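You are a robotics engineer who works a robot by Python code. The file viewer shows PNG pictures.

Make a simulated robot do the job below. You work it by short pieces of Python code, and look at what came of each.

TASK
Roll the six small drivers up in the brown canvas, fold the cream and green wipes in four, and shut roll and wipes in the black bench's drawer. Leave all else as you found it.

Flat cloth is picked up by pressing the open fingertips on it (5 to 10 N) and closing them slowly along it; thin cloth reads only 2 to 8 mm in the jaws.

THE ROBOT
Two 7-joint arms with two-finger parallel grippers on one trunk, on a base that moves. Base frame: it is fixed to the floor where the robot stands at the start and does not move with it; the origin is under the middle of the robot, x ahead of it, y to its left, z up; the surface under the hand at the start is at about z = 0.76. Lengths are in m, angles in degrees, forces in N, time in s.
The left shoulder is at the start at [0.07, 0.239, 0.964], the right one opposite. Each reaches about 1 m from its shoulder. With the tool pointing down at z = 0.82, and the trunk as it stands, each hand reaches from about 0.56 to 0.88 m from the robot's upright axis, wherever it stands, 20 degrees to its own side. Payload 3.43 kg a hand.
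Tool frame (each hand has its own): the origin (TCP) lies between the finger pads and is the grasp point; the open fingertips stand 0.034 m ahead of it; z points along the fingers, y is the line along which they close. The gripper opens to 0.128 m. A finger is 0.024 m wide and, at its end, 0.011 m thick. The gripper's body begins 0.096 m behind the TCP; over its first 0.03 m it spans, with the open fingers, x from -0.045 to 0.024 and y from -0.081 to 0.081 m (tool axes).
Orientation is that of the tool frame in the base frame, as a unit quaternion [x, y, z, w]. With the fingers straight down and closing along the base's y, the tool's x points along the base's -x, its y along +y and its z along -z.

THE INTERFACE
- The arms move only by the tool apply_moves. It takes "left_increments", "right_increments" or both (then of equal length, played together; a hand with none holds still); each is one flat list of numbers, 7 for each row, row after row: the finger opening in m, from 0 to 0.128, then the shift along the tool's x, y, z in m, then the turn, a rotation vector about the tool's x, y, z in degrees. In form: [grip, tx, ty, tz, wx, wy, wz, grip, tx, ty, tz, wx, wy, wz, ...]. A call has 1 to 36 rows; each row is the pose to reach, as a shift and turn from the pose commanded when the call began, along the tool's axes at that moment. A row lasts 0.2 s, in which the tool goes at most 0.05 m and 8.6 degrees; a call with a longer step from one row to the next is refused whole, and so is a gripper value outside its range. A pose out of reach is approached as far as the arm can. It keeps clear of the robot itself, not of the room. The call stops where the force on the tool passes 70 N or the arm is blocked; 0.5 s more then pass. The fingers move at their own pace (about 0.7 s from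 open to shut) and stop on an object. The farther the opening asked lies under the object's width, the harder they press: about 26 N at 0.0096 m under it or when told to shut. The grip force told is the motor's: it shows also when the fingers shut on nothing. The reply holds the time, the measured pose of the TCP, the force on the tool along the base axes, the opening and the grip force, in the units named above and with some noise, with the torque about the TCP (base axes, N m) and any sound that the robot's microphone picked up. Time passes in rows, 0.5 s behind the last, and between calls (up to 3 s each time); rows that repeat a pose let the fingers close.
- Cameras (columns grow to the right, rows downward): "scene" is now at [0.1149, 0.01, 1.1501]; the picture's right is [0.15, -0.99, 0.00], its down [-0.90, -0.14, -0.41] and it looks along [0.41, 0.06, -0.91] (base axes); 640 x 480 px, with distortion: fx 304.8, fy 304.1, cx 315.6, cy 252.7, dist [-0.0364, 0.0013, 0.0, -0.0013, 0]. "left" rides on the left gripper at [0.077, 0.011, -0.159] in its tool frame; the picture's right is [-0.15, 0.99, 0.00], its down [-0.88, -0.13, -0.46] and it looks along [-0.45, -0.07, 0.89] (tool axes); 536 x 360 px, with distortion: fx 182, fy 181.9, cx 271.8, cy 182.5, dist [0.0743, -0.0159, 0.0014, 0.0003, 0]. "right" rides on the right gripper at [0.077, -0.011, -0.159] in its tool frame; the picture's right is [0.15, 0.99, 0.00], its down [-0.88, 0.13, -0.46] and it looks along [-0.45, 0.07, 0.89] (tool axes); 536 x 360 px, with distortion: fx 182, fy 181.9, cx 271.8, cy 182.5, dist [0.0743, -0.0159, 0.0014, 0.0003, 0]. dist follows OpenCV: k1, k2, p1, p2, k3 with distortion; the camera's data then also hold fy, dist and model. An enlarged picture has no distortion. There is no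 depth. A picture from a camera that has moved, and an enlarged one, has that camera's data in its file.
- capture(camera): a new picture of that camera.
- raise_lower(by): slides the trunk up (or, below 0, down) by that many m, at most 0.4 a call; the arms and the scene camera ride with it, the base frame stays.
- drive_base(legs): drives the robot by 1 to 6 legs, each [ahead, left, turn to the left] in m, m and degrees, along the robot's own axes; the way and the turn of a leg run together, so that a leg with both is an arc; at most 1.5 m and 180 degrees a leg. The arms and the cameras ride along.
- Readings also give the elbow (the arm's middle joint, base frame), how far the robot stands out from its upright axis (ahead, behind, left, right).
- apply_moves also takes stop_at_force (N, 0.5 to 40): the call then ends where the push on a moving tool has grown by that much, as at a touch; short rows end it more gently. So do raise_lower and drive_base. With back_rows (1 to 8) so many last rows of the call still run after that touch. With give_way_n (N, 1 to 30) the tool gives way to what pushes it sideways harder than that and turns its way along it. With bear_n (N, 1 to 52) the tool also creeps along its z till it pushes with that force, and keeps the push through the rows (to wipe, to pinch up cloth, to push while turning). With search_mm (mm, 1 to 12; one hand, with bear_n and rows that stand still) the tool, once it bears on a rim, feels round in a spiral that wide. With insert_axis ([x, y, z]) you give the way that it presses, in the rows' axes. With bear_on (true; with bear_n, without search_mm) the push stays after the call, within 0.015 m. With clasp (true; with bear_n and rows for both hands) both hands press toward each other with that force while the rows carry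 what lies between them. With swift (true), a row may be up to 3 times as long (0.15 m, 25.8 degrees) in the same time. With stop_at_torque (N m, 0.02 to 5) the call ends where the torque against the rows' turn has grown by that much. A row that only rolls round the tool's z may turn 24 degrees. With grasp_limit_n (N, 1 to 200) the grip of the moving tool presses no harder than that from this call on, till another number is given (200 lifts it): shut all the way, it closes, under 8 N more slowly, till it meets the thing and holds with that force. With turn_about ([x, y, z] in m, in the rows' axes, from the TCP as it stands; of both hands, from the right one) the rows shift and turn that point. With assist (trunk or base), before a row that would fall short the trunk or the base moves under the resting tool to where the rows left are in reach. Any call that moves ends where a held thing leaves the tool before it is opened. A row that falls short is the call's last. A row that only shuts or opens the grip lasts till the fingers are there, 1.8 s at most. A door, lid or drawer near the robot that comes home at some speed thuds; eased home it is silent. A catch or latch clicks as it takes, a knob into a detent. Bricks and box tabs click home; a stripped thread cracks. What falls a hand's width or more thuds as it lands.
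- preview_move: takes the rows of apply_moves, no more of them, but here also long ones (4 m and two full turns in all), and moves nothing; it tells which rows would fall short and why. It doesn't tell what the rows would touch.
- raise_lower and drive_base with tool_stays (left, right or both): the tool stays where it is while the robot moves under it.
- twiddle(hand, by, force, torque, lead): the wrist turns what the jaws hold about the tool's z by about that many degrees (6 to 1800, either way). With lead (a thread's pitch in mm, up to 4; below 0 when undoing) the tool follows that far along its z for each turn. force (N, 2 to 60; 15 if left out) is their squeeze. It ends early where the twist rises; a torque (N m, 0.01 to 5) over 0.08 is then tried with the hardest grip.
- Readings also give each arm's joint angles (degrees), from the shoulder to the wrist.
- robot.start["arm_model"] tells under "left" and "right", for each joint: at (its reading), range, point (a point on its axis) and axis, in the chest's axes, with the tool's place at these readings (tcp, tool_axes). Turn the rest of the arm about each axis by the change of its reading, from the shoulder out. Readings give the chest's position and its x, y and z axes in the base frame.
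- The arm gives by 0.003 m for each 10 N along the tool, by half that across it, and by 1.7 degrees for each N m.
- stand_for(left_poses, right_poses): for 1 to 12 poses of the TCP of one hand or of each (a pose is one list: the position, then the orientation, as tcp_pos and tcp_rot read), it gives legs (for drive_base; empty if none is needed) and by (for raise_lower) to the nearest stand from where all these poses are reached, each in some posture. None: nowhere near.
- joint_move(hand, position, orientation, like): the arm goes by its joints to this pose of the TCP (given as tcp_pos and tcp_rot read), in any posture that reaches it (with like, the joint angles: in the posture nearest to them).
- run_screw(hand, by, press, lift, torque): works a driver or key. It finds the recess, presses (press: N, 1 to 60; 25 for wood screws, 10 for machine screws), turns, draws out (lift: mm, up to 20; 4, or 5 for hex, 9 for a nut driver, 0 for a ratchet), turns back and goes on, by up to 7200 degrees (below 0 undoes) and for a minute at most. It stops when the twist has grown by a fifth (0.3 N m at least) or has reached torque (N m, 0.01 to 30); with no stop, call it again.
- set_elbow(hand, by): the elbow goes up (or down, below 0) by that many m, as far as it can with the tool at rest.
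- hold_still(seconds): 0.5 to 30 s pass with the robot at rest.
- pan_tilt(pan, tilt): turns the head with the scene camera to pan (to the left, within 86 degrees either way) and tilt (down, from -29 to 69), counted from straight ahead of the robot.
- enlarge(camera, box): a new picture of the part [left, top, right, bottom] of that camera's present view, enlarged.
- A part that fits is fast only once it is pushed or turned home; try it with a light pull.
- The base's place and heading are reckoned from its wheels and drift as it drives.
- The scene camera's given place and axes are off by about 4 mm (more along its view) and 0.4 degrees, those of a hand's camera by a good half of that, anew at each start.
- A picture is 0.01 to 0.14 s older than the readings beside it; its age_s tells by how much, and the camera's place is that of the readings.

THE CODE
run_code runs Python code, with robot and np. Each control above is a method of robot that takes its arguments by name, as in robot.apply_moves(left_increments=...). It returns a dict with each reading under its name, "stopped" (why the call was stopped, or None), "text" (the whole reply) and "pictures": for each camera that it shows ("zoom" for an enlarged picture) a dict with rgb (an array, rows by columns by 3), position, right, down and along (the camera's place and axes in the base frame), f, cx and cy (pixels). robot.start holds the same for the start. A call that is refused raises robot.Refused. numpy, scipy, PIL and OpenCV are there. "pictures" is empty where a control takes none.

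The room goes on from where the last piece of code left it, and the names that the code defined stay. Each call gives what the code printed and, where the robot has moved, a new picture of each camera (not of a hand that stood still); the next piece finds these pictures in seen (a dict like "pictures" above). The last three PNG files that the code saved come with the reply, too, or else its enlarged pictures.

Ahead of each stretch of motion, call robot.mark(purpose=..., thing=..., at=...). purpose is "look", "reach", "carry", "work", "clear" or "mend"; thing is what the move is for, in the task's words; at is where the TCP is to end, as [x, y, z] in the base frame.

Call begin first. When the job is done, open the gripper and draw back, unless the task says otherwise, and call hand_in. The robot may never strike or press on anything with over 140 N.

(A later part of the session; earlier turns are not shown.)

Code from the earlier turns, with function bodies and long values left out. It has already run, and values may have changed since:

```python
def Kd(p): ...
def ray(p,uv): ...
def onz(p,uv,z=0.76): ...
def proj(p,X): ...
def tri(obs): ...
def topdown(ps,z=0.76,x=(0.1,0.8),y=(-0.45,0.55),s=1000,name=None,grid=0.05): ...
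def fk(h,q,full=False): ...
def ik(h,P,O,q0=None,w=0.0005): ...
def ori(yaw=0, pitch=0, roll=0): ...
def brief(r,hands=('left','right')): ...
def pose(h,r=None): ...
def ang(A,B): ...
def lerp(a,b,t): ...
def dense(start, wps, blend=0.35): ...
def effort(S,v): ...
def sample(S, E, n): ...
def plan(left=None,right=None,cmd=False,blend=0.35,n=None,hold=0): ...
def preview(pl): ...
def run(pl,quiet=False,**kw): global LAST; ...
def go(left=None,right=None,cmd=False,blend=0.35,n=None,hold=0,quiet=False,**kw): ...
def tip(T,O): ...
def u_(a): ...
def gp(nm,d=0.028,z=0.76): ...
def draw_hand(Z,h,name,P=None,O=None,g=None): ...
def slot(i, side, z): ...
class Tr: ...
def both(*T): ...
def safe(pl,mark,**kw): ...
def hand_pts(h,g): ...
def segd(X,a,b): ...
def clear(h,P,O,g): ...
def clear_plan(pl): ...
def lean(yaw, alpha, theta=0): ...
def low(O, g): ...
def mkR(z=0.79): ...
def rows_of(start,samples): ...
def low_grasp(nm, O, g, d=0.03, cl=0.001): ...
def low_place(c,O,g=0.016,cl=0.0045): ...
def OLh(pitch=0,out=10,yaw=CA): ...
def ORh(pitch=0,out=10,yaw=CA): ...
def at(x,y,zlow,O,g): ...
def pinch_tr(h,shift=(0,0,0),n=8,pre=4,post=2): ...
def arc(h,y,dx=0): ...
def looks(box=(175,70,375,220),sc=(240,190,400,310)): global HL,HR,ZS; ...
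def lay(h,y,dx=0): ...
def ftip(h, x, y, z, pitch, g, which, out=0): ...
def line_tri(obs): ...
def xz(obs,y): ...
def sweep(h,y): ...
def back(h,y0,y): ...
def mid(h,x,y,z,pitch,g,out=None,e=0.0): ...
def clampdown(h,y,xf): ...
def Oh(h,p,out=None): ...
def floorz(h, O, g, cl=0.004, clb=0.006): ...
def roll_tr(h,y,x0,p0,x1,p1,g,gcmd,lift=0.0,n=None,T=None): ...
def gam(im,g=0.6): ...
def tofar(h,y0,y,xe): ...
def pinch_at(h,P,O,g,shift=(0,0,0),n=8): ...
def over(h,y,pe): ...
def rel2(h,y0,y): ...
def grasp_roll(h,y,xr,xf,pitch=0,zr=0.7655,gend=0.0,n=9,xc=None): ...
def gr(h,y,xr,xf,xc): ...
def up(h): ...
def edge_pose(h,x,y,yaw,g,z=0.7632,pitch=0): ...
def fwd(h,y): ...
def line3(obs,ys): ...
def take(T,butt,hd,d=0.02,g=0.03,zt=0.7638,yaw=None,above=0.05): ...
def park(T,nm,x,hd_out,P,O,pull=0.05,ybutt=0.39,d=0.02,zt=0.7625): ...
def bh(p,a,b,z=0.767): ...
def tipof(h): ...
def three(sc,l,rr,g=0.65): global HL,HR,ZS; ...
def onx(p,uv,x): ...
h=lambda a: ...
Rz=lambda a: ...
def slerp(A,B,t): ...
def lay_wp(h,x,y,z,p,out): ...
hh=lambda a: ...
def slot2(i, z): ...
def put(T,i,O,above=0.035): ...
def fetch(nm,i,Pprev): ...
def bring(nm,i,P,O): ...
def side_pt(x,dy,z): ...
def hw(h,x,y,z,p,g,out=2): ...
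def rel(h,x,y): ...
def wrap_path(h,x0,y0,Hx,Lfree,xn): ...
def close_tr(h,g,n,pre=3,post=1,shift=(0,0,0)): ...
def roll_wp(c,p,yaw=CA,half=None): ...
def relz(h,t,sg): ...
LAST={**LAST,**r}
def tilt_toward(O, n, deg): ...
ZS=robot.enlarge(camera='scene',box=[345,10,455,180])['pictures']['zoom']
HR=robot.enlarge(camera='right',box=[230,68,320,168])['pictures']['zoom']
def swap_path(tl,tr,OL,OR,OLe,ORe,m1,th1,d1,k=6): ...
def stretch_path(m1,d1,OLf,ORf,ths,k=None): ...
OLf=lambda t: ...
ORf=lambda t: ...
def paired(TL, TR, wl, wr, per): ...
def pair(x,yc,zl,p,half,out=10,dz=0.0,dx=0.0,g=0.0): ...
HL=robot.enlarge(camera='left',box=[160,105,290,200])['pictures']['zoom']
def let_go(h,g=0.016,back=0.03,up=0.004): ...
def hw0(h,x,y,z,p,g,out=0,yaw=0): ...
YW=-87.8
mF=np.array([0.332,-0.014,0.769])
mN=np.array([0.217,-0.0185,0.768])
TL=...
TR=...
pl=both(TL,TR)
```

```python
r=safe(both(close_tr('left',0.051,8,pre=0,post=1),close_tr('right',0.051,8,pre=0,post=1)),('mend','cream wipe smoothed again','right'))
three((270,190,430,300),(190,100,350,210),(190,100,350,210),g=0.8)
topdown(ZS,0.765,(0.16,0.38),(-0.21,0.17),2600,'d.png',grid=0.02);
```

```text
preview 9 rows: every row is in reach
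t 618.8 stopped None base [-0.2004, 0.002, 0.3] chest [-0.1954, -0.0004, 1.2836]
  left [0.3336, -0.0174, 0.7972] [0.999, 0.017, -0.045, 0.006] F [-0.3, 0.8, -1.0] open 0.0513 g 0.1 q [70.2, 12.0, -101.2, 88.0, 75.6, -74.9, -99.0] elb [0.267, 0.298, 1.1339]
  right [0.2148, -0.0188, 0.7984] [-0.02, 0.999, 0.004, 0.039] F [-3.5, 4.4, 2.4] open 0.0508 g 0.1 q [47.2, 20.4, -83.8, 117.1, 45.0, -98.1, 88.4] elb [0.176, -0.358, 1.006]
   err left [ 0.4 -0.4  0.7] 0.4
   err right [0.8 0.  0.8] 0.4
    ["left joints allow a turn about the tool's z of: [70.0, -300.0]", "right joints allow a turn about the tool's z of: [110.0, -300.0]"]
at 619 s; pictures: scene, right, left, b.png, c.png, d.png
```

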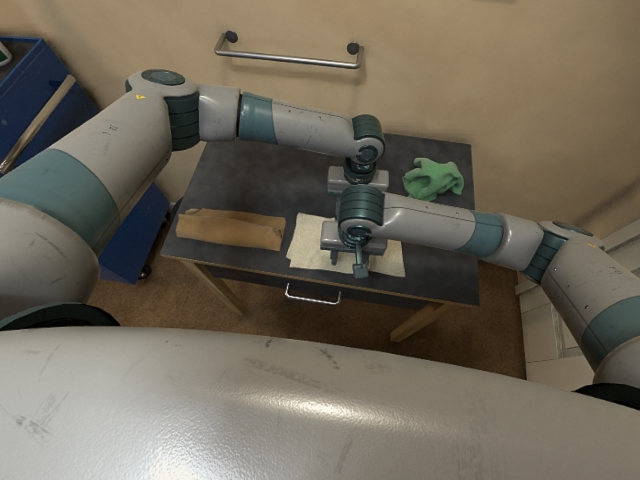

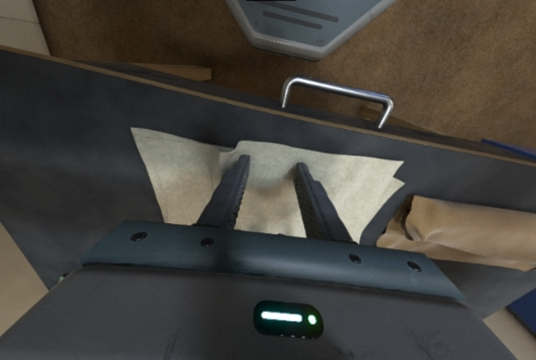

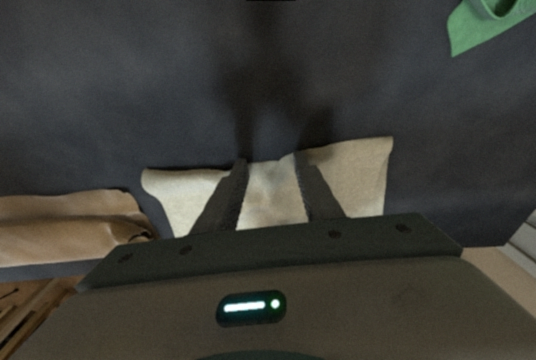

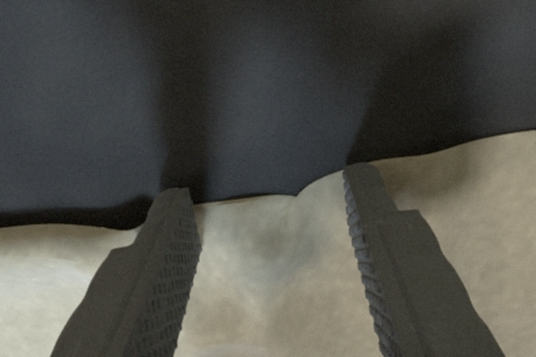

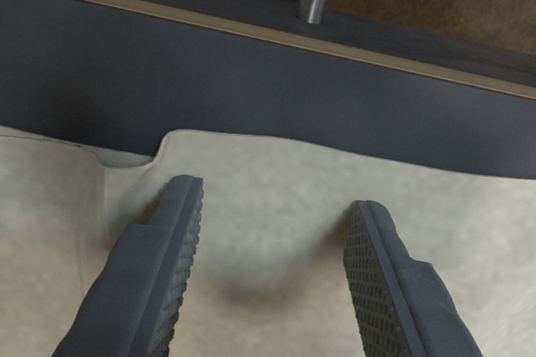

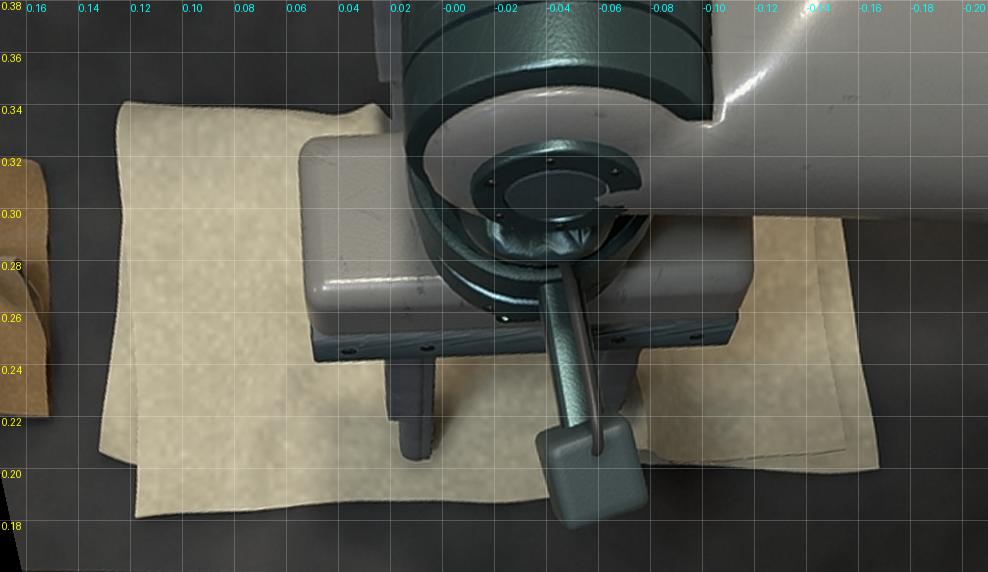

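```python
import time, inspect
print(brief(LAST) if 'brief' in globals() else None)
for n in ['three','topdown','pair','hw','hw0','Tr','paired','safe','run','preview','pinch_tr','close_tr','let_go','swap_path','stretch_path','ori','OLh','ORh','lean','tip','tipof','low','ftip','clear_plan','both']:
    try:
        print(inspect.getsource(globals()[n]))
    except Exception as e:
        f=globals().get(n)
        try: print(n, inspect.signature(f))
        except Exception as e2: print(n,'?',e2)
```

```text
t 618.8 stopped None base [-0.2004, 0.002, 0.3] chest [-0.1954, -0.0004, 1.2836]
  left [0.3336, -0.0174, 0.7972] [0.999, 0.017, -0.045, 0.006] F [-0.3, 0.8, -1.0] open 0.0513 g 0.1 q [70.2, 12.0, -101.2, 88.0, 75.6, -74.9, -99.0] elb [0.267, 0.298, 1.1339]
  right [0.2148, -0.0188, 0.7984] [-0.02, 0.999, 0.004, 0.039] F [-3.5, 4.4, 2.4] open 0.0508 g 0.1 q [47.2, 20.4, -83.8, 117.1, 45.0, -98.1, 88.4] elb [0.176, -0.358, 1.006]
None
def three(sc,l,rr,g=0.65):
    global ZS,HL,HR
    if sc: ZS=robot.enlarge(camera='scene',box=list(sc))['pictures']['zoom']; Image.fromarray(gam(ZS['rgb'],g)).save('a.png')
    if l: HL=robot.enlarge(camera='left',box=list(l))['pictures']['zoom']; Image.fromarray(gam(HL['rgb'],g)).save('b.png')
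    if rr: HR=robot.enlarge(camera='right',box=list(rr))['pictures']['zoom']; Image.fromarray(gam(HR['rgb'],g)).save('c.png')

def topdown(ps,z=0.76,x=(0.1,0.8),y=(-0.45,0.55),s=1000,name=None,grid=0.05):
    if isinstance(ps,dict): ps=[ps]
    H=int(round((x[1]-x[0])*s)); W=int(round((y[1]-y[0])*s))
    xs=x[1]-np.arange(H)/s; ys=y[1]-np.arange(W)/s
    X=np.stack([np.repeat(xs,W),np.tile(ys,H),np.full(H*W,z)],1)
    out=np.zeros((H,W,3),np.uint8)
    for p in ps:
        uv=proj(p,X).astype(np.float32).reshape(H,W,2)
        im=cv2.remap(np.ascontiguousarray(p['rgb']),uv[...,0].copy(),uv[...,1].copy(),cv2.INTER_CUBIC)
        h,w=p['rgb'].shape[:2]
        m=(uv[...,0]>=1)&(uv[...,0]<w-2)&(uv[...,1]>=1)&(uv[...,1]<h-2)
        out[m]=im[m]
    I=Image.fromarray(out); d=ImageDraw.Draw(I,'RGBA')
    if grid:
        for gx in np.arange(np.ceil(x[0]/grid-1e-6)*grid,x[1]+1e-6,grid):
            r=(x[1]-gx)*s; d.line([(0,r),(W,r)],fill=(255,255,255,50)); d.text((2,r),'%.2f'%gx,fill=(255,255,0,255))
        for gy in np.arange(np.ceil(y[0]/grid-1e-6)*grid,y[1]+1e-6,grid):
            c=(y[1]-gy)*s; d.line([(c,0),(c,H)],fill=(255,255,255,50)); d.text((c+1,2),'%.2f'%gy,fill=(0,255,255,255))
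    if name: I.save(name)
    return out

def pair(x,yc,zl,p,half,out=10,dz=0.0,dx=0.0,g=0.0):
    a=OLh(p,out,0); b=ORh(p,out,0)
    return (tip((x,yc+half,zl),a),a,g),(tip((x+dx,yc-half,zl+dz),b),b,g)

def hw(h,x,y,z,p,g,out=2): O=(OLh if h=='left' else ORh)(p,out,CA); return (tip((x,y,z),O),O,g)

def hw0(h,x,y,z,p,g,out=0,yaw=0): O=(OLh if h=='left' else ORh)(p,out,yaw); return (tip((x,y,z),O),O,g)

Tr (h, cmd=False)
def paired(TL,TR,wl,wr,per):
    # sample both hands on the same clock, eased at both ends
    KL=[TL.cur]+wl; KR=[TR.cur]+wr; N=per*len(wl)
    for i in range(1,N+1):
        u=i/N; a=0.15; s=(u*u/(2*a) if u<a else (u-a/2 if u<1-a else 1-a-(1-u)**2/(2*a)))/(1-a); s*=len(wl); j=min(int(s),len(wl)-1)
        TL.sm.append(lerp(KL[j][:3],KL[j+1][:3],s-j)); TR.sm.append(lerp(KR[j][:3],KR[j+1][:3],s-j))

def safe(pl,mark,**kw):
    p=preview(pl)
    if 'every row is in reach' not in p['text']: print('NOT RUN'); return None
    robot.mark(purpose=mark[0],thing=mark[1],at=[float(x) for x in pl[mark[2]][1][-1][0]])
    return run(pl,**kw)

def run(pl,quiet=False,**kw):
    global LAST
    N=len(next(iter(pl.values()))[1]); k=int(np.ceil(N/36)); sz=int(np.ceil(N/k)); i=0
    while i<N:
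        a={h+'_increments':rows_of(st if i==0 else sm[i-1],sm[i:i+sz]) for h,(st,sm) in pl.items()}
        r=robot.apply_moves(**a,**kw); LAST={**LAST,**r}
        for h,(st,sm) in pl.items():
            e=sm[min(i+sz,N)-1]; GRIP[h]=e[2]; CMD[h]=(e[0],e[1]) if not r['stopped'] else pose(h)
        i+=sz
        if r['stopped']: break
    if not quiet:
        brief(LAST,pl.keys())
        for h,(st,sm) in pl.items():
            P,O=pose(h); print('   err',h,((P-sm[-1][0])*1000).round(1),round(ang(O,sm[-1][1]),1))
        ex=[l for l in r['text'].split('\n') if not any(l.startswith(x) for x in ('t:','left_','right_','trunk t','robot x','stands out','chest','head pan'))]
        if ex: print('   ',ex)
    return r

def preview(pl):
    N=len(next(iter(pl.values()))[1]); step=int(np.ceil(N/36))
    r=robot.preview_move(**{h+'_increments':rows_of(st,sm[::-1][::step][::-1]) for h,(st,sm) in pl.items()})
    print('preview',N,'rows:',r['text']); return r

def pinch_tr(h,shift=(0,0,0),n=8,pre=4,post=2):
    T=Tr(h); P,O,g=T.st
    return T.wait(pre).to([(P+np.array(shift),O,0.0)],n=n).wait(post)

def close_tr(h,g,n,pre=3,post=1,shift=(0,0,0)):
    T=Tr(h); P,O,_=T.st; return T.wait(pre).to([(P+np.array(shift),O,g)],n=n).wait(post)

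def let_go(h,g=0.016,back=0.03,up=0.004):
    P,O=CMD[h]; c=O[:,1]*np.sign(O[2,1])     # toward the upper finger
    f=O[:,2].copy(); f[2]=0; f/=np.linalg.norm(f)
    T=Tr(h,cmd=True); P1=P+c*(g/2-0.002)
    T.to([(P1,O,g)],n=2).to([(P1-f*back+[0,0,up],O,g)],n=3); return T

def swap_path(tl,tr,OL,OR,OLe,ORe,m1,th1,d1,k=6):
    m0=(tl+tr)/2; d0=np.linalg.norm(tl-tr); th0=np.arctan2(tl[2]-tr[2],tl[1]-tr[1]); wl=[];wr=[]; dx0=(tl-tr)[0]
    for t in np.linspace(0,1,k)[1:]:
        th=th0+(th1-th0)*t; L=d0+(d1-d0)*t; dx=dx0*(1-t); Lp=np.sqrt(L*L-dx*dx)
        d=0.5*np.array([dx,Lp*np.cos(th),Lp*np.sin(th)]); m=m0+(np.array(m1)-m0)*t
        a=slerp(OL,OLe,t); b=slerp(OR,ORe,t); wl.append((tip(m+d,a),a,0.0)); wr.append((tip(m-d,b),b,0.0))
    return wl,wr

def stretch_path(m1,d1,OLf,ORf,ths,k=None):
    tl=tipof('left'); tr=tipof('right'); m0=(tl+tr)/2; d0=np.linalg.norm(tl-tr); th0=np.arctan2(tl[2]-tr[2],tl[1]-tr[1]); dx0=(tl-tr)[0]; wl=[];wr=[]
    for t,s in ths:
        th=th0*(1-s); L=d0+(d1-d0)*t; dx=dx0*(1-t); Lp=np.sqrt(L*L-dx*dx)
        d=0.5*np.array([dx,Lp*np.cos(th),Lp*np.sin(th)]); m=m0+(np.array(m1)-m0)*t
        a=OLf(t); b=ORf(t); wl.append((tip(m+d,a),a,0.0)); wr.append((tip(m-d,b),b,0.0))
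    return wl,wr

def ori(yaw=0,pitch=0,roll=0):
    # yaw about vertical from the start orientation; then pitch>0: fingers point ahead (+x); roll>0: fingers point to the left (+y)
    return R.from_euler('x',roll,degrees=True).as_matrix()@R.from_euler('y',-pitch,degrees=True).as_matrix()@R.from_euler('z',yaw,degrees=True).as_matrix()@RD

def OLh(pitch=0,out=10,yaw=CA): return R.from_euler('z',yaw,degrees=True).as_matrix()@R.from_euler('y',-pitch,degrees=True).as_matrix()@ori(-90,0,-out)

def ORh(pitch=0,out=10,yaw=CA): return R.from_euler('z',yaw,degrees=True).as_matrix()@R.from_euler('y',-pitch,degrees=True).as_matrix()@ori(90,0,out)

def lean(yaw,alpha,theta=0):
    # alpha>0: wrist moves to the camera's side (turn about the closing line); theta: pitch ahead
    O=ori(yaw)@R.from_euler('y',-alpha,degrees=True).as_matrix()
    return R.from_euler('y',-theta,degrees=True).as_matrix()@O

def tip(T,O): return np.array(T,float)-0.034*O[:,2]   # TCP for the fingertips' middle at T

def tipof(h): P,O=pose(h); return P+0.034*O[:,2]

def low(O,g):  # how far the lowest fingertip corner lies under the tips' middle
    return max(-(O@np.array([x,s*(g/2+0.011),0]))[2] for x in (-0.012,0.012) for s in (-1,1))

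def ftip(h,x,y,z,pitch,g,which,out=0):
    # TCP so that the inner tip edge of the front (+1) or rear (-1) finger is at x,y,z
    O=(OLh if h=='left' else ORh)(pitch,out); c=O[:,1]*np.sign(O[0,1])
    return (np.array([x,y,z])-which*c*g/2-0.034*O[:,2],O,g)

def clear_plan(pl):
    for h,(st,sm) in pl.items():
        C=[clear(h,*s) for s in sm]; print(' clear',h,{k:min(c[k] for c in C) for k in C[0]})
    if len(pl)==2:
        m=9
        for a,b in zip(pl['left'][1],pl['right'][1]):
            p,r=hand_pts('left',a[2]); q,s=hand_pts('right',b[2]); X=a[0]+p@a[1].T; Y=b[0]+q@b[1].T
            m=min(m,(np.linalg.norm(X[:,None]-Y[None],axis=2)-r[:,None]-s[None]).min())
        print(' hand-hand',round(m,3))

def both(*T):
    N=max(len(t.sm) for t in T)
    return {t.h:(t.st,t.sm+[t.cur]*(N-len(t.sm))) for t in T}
at 619 s; pictures: none, as the robot has not moved
```

```python
three((150,100,490,330),(0,0,536,360),(0,0,536,360),0.7)
ZS0=ZS
print(ZS['rgb'].shape, ZS['position'])
```

```text
(480, 640, 3) [-0.0848  0.0091  1.4699]
at 619 s; pictures: a.png, b.png, c.png
```

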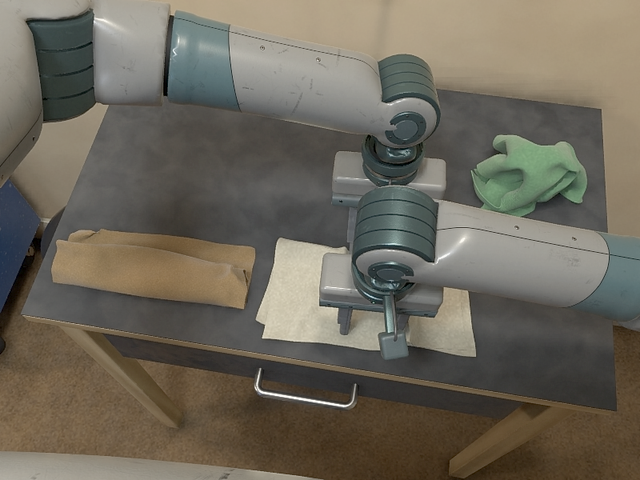

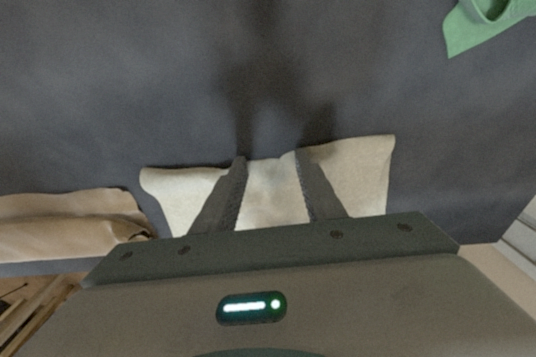

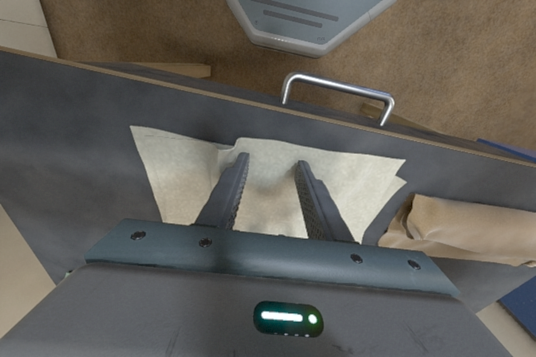

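```python
three((340,210,420,290),(310,100,430,190),(110,100,270,220),0.7)
print(HL['rgb'].shape)
```

```text
(357, 536, 3)
at 619 s; pictures: a.png, b.png, c.png
```

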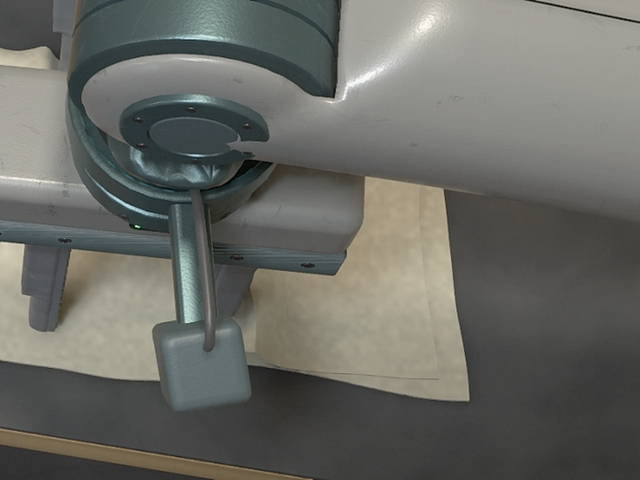

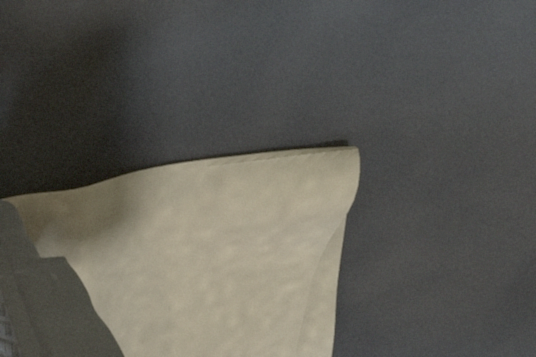

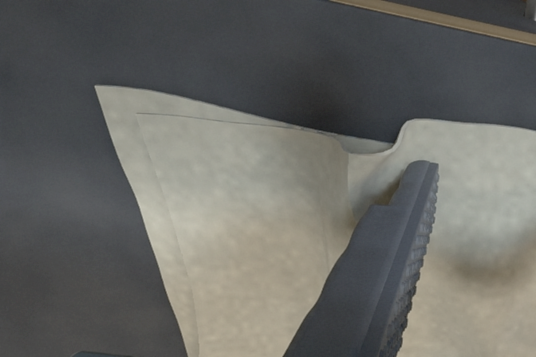

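```python
for z in (0.763,0.768,0.773): print(z,onz(HL,[(357,147),(359,190),(346,215),(335,350),(300,350),(170,163)],z).round(4))
print(onz(ZS,[(469,400),(437,378),(443,190),(420,185)],0.762).round(4))
print(onz(HR,[(95,86),(137,113),(187,350),(198,350)],0.762).round(4))
print(OLh(0,5,-87.8).round(2)); print(OLh(0,0,0).round(2)); print(ORh(0,0,0).round(2)); print(ORh(0,60,0).round(2))
```

```text
0.763 [[ 0.3485 -0.145   0.763 ]
 [ 0.3361 -0.1483  0.763 ]
 [ 0.3289 -0.1464  0.763 ]
 [ 0.2826 -0.1531  0.763 ]
 [ 0.284  -0.1421  0.763 ]
 [ 0.35   -0.096   0.763 ]]
0.768 [[ 0.3506 -0.1417  0.768 ]
 [ 0.3384 -0.145   0.768 ]
 [ 0.3315 -0.1431  0.768 ]
 [ 0.2864 -0.1496  0.768 ]
 [ 0.2878 -0.139   0.768 ]
 [ 0.352  -0.0941  0.768 ]]
0.773 [[ 0.3526 -0.1385  0.773 ]
 [ 0.3408 -0.1417  0.773 ]
 [ 0.3341 -0.1398  0.773 ]
 [ 0.2902 -0.1462  0.773 ]
 [ 0.2916 -0.1358  0.773 ]
 [ 0.354  -0.0922  0.773 ]]
[[ 0.2012 -0.1688  0.762 ]
 [ 0.2089 -0.1553  0.762 ]
 [ 0.297  -0.1541  0.762 ]
 [ 0.2978 -0.1441  0.762 ]]
[[ 0.2046 -0.1643  0.762 ]
 [ 0.2119 -0.1515  0.762 ]
 [ 0.3247 -0.1467  0.762 ]
 [ 0.3237 -0.1417  0.762 ]]
[[ 1.    0.04 -0.09]
 [ 0.04 -1.   -0.  ]
 [-0.09 -0.   -1.  ]]
[[-0.  1.  0.]
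 [ 1.  0.  0.]
 [ 0.  0. -1.]]
[[-0. -1.  0.]
 [-1.  0.  0.]
 [ 0.  0. -1.]]
[[-0.   -1.    0.  ]
 [-0.5   0.    0.87]
 [-0.87  0.   -0.5 ]]
at 619 s; pictures: none, as the robot has not moved
```

```python
Oc=OLh(0,0,-86)
TL=Tr('left'); P,O,g=TL.st
TL.to([(P+[0,0,0.028],O,0.051),(tip((0.337,-0.111,0.795),Oc),Oc,0.042),(tip((0.337,-0.111,0.776),Oc),Oc,0.042,0.5)])
TR=Tr('right'); P,O,g=TR.st
Or=ORh(0,60,0)
Om=slerp(O,Or,0.4)
TR.to([(P+[0,0,0.03],O,0.051),(tip((0.22,-0.14,0.83),Om),Om,0.06),(tip((0.27,-0.24,0.83),Or),Or,0.07)])
TL2=Tr('left'); TL2.wait(2); TL2.sm+=TL.sm
pl=both(TL2,TR); clear_plan(pl)
r=safe(pl,('reach','cream wipe, closed corner','left'),grasp_limit_n=200)
```

```text
clear left {'wall': 0.2282, 'rail': 0.1565, 'table': 0.0019}
 clear right {'wall': 0.354, 'rail': 0.3648, 'table': 0.027}
 hand-hand 0.041
preview 15 rows: every row is in reach
t 623.3 stopped None base [-0.2005, 0.002, 0.3] chest [-0.1958, -0.0029, 1.2841]
  left [0.3371, -0.1078, 0.8033] [0.999, 0.036, 0.001, -0.005] F [-0.5, 0.3, -0.8] open 0.0413 g 0.0 q [70.0, 0.4, -101.1, 80.6, 71.2, -76.7, -91.7] elb [0.269, 0.212, 1.1319]
  right [0.2688, -0.2683, 0.8451] [-0.613, 0.614, 0.349, 0.355] F [0.4, -0.5, 0.4] open 0.0678 g 0.0 q [43.6, 66.3, -79.8, 98.0, 140.1, -45.3, -102.9] elb [0.015, -0.618, 1.142]
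   err left [ 0.1  3.2 -6.7] 0.6
   err right [-1.2  1.1 -1.9] 0.6
    ["left joints allow a turn about the tool's z of: [80.0, -300.0]", "right joints allow a turn about the tool's z of: [290.0, -80.0]"]
at 623 s; pictures: scene, right, left
```

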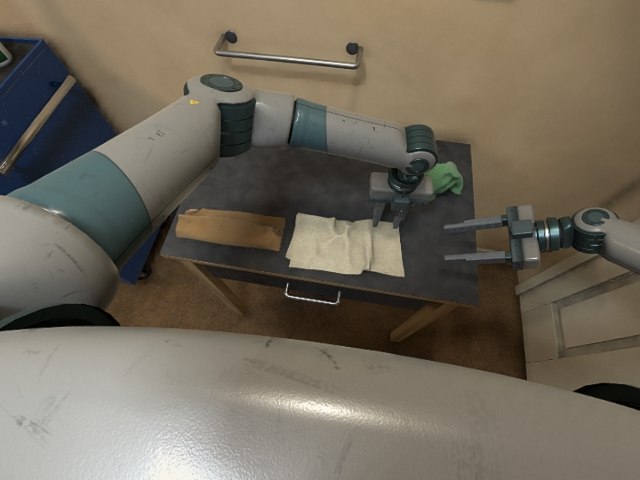

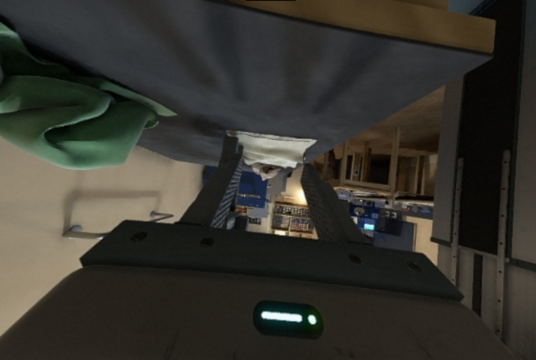

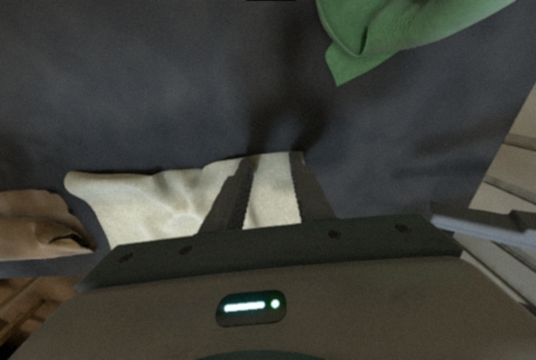

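```python
three((340,190,430,280),(220,120,340,200),(210,110,330,190),0.7)
print(HL['position'], seen['left']['position'])
print(tipof('left'))
```

```text
[ 0.4144 -0.1156  0.9624] [ 0.4144 -0.1156  0.9624]
[ 0.3372 -0.1075  0.7693]
at 623 s; pictures: a.png, b.png, c.png
```

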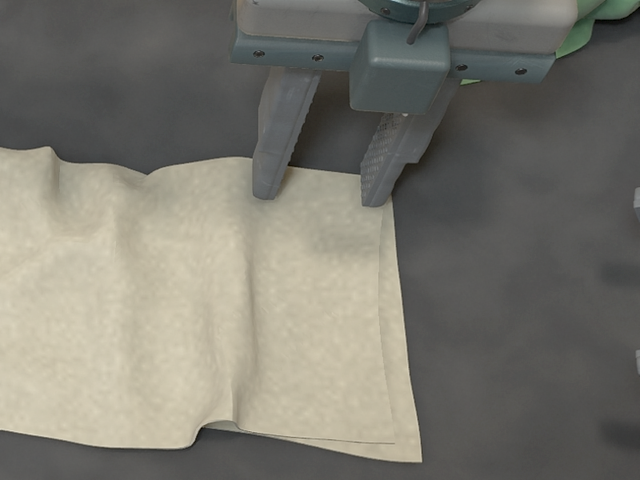

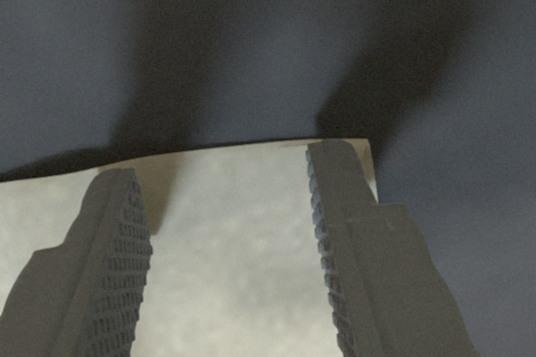

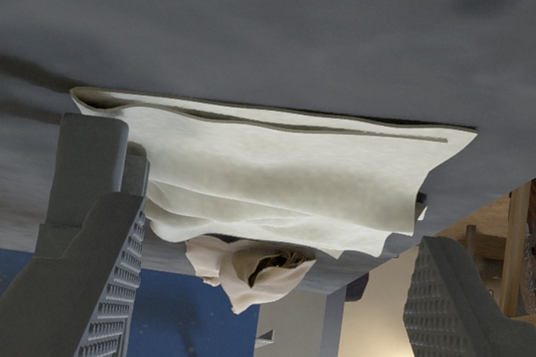

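```python
T=pinch_tr('left',n=7,pre=5,post=2)
robot.mark(purpose='reach',thing='cream wipe, closed corner',at=[0.337,-0.111,0.797])
r=run(both(T),bear_n=8)
print(tipof('left'))
three((340,190,430,280),(220,120,340,200),(210,110,330,190),0.7)
```

```text
t 627.6 stopped None base [-0.2005, 0.002, 0.3] chest [-0.1968, -0.0032, 1.2841]
  left [0.3377, -0.1101, 0.7977] [0.999, 0.034, 0.006, -0.002] F [-0.1, -3.6, 7.9] open 0.0081 g 14.9 q [69.4, 0.2, -101.3, 80.0, 70.2, -76.0, -91.8] elb [0.268, 0.21, 1.128]
   err left [ 0.6 -2.3 -5.6] 0.7
    ["left joints allow a turn about the tool's z of: [80.0, -300.0]"]
[ 0.3381 -0.11    0.7637]
at 628 s; pictures: scene, left, a.png, b.png, c.png
```

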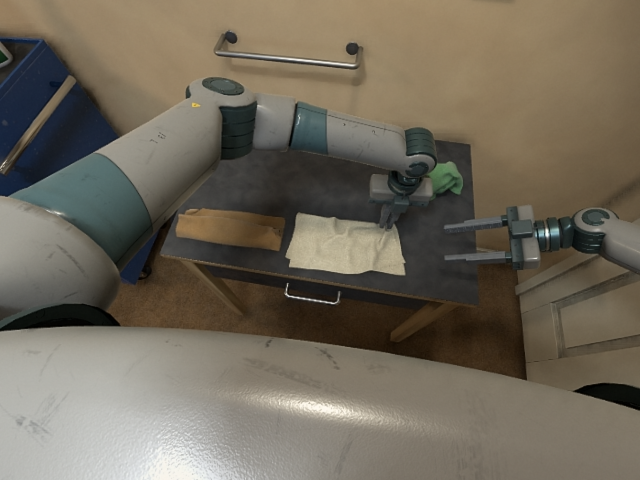

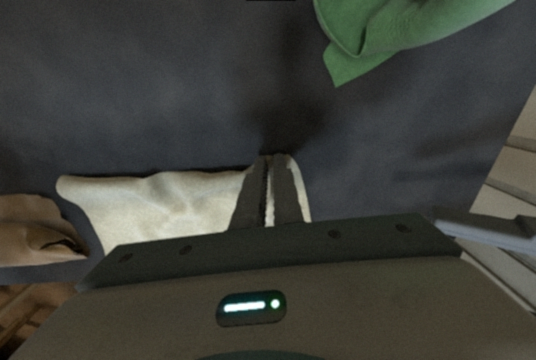

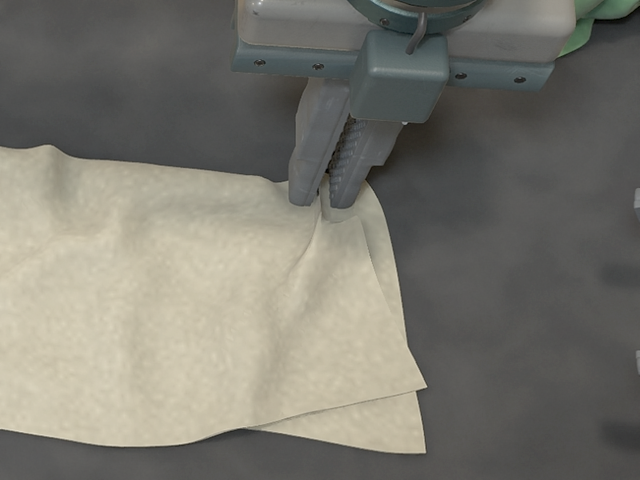

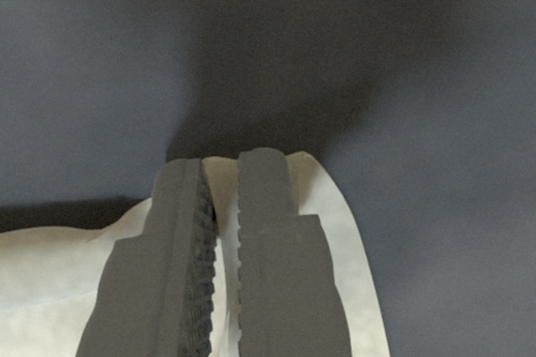

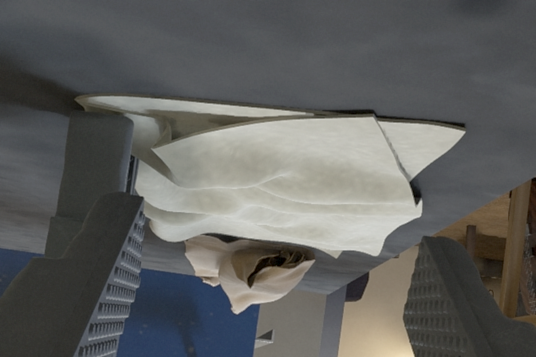

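```python
T=Tr('left'); P,O,g=T.st
T.to([(P+[0,0,0.025],O,0.0,0.5),hw0('left',0.315,-0.092,0.86,0,0.0,2,-50),hw0('left',0.275,-0.055,0.945,0,0.0,8,0)],n=15)
pl=both(T); 
r=safe(pl,('work','cream wipe, second fold','left'))
three((270,150,430,290),(150,100,390,260),(170,90,370,230),0.7)
```

```text
preview 15 rows: every row is in reach
t 631.2 stopped None base [-0.2004, 0.002, 0.3] chest [-0.1959, -0.0025, 1.2839]
  left [0.2758, -0.05, 0.9755] [0.704, 0.707, -0.049, 0.044] F [0.5, -0.1, -0.7] open 0.0019 g 25.7 q [73.4, 14.7, -82.6, 112.7, 75.6, -91.4, 5.9] elb [0.274, 0.318, 1.167]
   err left [ 0.8  0.3 -3.2] 0.7
    ["left joints allow a turn about the tool's z of: [180.0, -170.0]"]
at 632 s; pictures: scene, left, a.png, b.png, c.png
```

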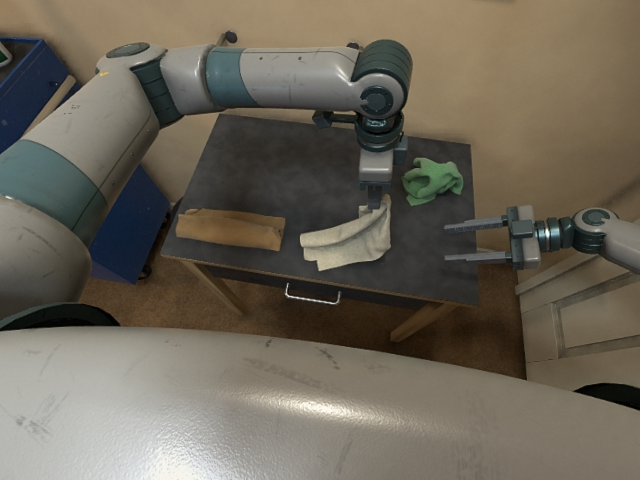

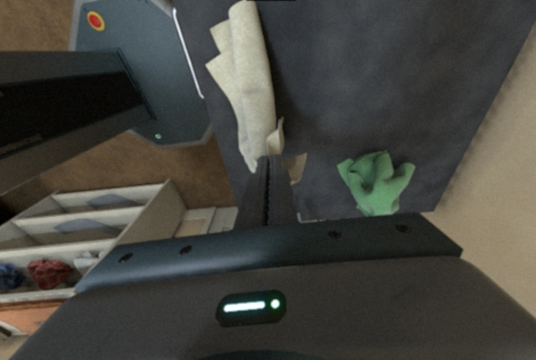

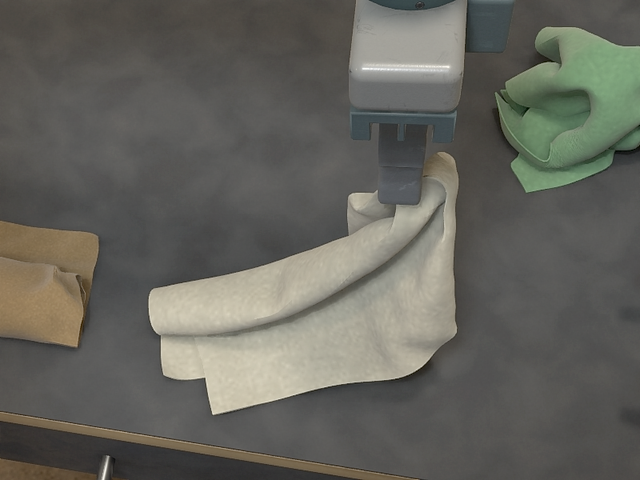

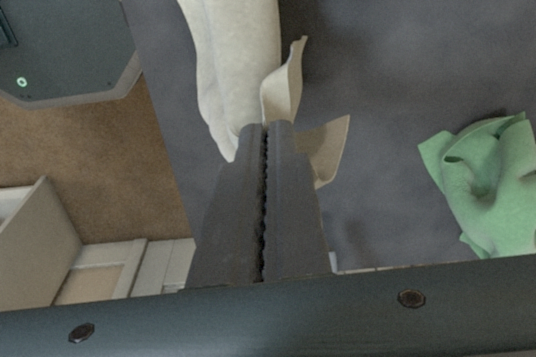

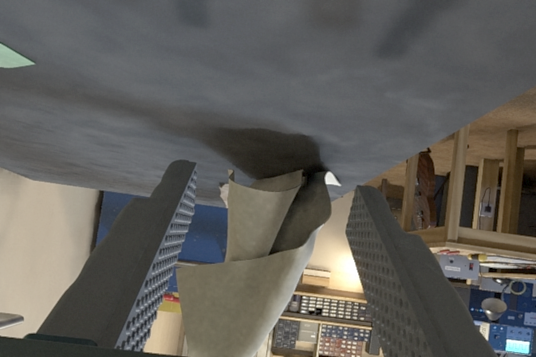

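```python
three((340,180,410,270),(230,90,330,200),(215,140,325,250),0.6)
```

```text
at 632 s; pictures: a.png, b.png, c.png
```

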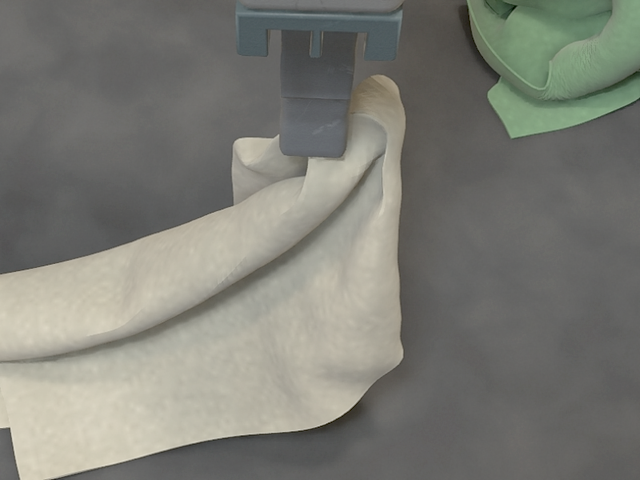

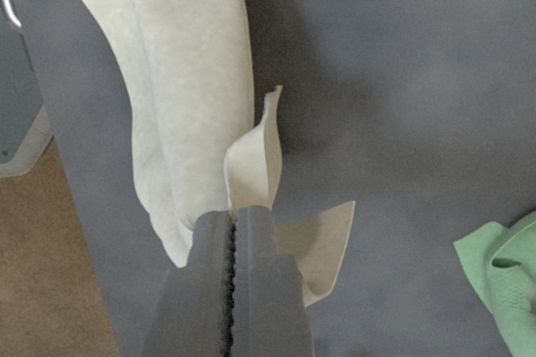

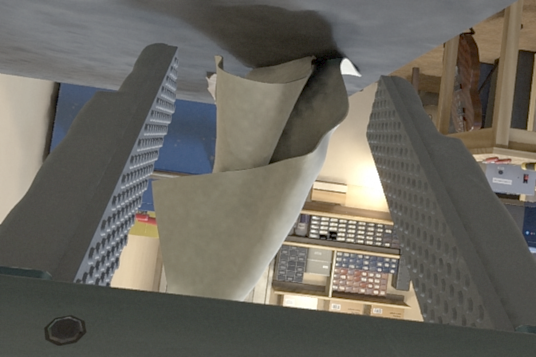

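```python
print('T',tri([(HR,(152,178)),(HL,(355,201))]))
print('B',tri([(HR,(218,56)),(HL,(281,86))]))
for nm,pt in (('Tcorner',tri([(HR,(152,178)),(HL,(355,201))])),('Bcorner',tri([(HR,(218,56)),(HL,(281,86))]))):
    X=pt[0] if isinstance(pt,tuple) else pt
    print(nm,proj(ZS,np.array([X])))
print('pinch',tipof('left'),proj(ZS,np.array([tipof('left')])),proj(HR,np.array([tipof('left')])))
print('s(402,355)',tri([(ZS,(402,355)),(HL,(180,267))]))
print('left end',onz(ZS0,[(0,0)],0.76))
```

```text
T (array([ 0.3264, -0.08  ,  0.8701]), array([0.0003, 0.0003]))
B (array([ 0.3002, -0.0471,  0.7845]), array([0.0014, 0.0014]))
Tcorner [[348.5334 135.8585]]
Bcorner [[242.1875 270.7674]]
pinch [ 0.2756 -0.0545  0.9418] [[308.9132 134.2936]] [[219.5068 298.5694]]
s(402,355) (array([ 0.235 , -0.1146,  0.8483]), array([0.0014, 0.0014]))
left end [[0.7687 0.7267 0.76  ]]
at 632 s; pictures: none, as the robot has not moved
```

```python
T=Tr('left',cmd=True)
T.to([hw0('left',0.285,-0.035,1.07,0,0.0,18,0),hw0('left',0.30,-0.03,1.19,0,0.0,30,0)],n=11)
pl=both(T); clear_plan(pl)
r=safe(pl,('mend','cream wipe','left'))
r=robot.hold_still(seconds=1.5); LAST={**LAST,**r}
three((300,100,460,300),(150,60,390,240),(170,120,350,260),0.65)
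```

```text
clear left {'wall': 0.324, 'rail': 0.2846, 'table': 0.1964}
preview 11 rows: every row is in reach
t 635.4 stopped None base [-0.2005, 0.002, 0.3] chest [-0.196, -0.0018, 1.2838]
  left [0.3028, -0.0142, 1.2164] [0.683, 0.686, -0.182, 0.176] F [-0.2, -0.8, -0.4] open 0.0019 g 26.0 q [84.8, 25.4, -59.5, 114.9, 98.3, -88.2, 0.2] elb [0.267, 0.399, 1.264]
   err left [ 2.8 -1.2 -3. ] 0.9
    ["left joints allow a turn about the tool's z of: [170.0, -170.0]"]
at 638 s; pictures: scene, left, a.png, b.png, c.png
```

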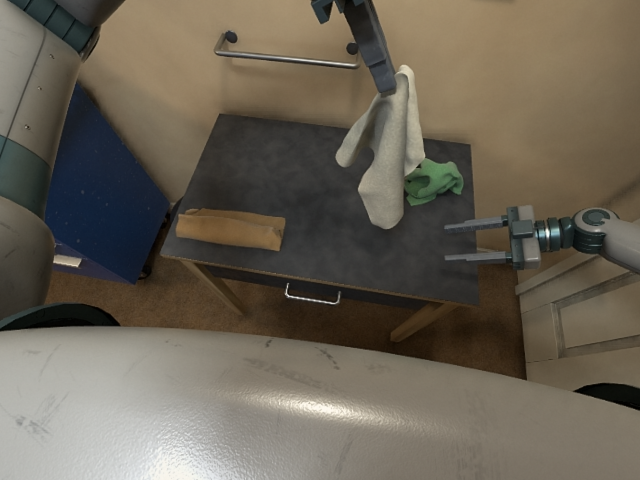

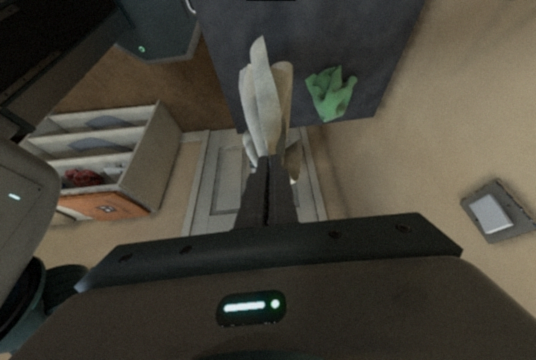

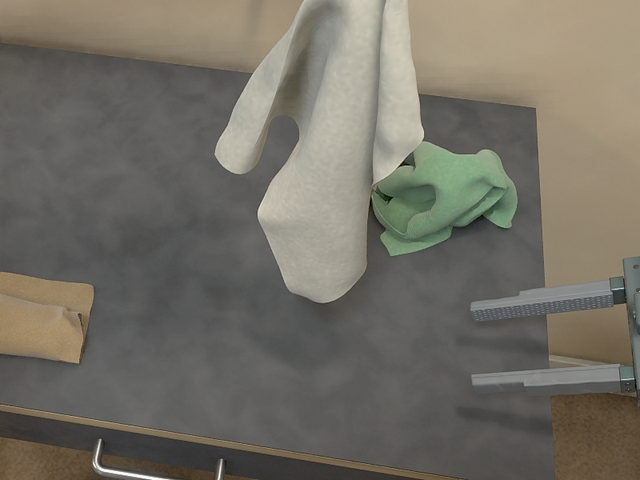

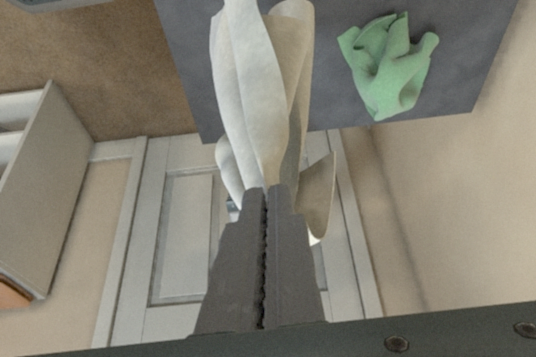

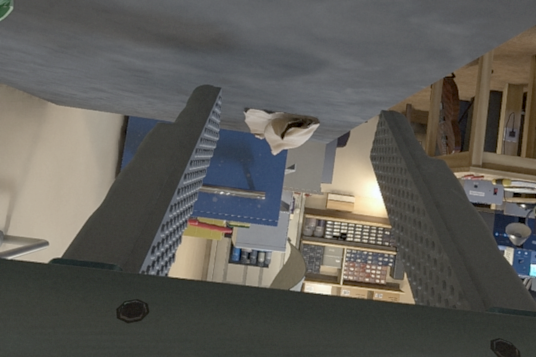

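```python
three((325,140,435,245),(215,20,325,130),(235,180,295,240),0.6)
d=ray(HR,[(268,180)])[0]; 
print(HR['position'])
```

```text
[ 0.2787 -0.4446  0.8586]
at 640 s; pictures: a.png, b.png, c.png
```

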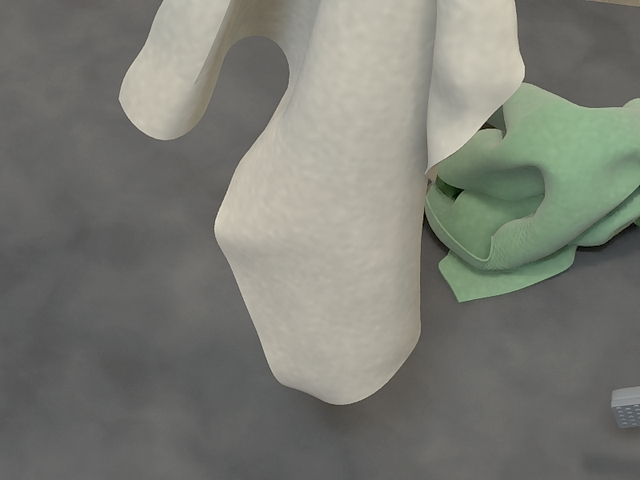

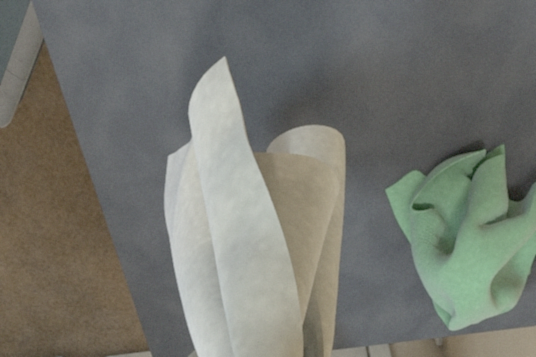

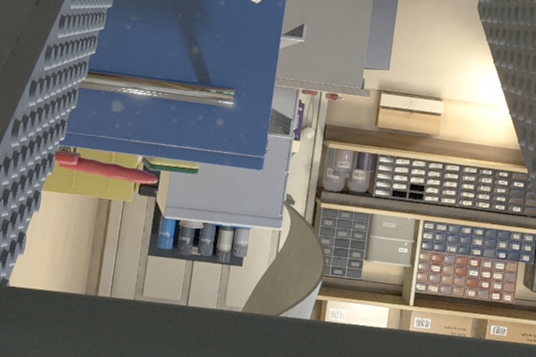

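```python
d=ray(HR,[(285,201)])[0]; p0=HR['position']
for y in (-0.08,-0.04,0.0,0.04): print((p0+d*(y-p0[1])/d[1]).round(3))
T=Tr('right',cmd=True)
T.to([hw0('right',0.27,-0.14,0.895,0,0.06,82,0)],n=6)
pl=both(T); clear_plan(pl)
r=safe(pl,('reach','cream wipe, lowest corners','right'))
three((325,140,435,245),(215,20,325,130),(170,100,350,240),0.6)
```

```text
[ 0.256 -0.08   0.899]
[ 0.253 -0.04   0.903]
[0.251 0.    0.907]
[0.248 0.04  0.912]
 clear right {'wall': 0.354, 'rail': 0.3514, 'table': 0.0492}
preview 6 rows: every row is in reach
t 642.0 stopped None base [-0.2004, 0.002, 0.3] chest [-0.1959, -0.0015, 1.2835]
  right [0.2686, -0.1731, 0.898] [0.536, -0.534, -0.46, -0.465] F [0.2, -0.4, -0.5] open 0.0608 g 0.0 q [27.6, 56.7, -59.7, 98.6, 150.2, -50.2, -108.7] elb [0.006, -0.582, 1.062]
   err right [-1.4  0.6 -1.7] 0.5
    ["right joints allow a turn about the tool's z of: [290.0, -90.0]"]
at 642 s; pictures: scene, right, a.png, b.png, c.png
```

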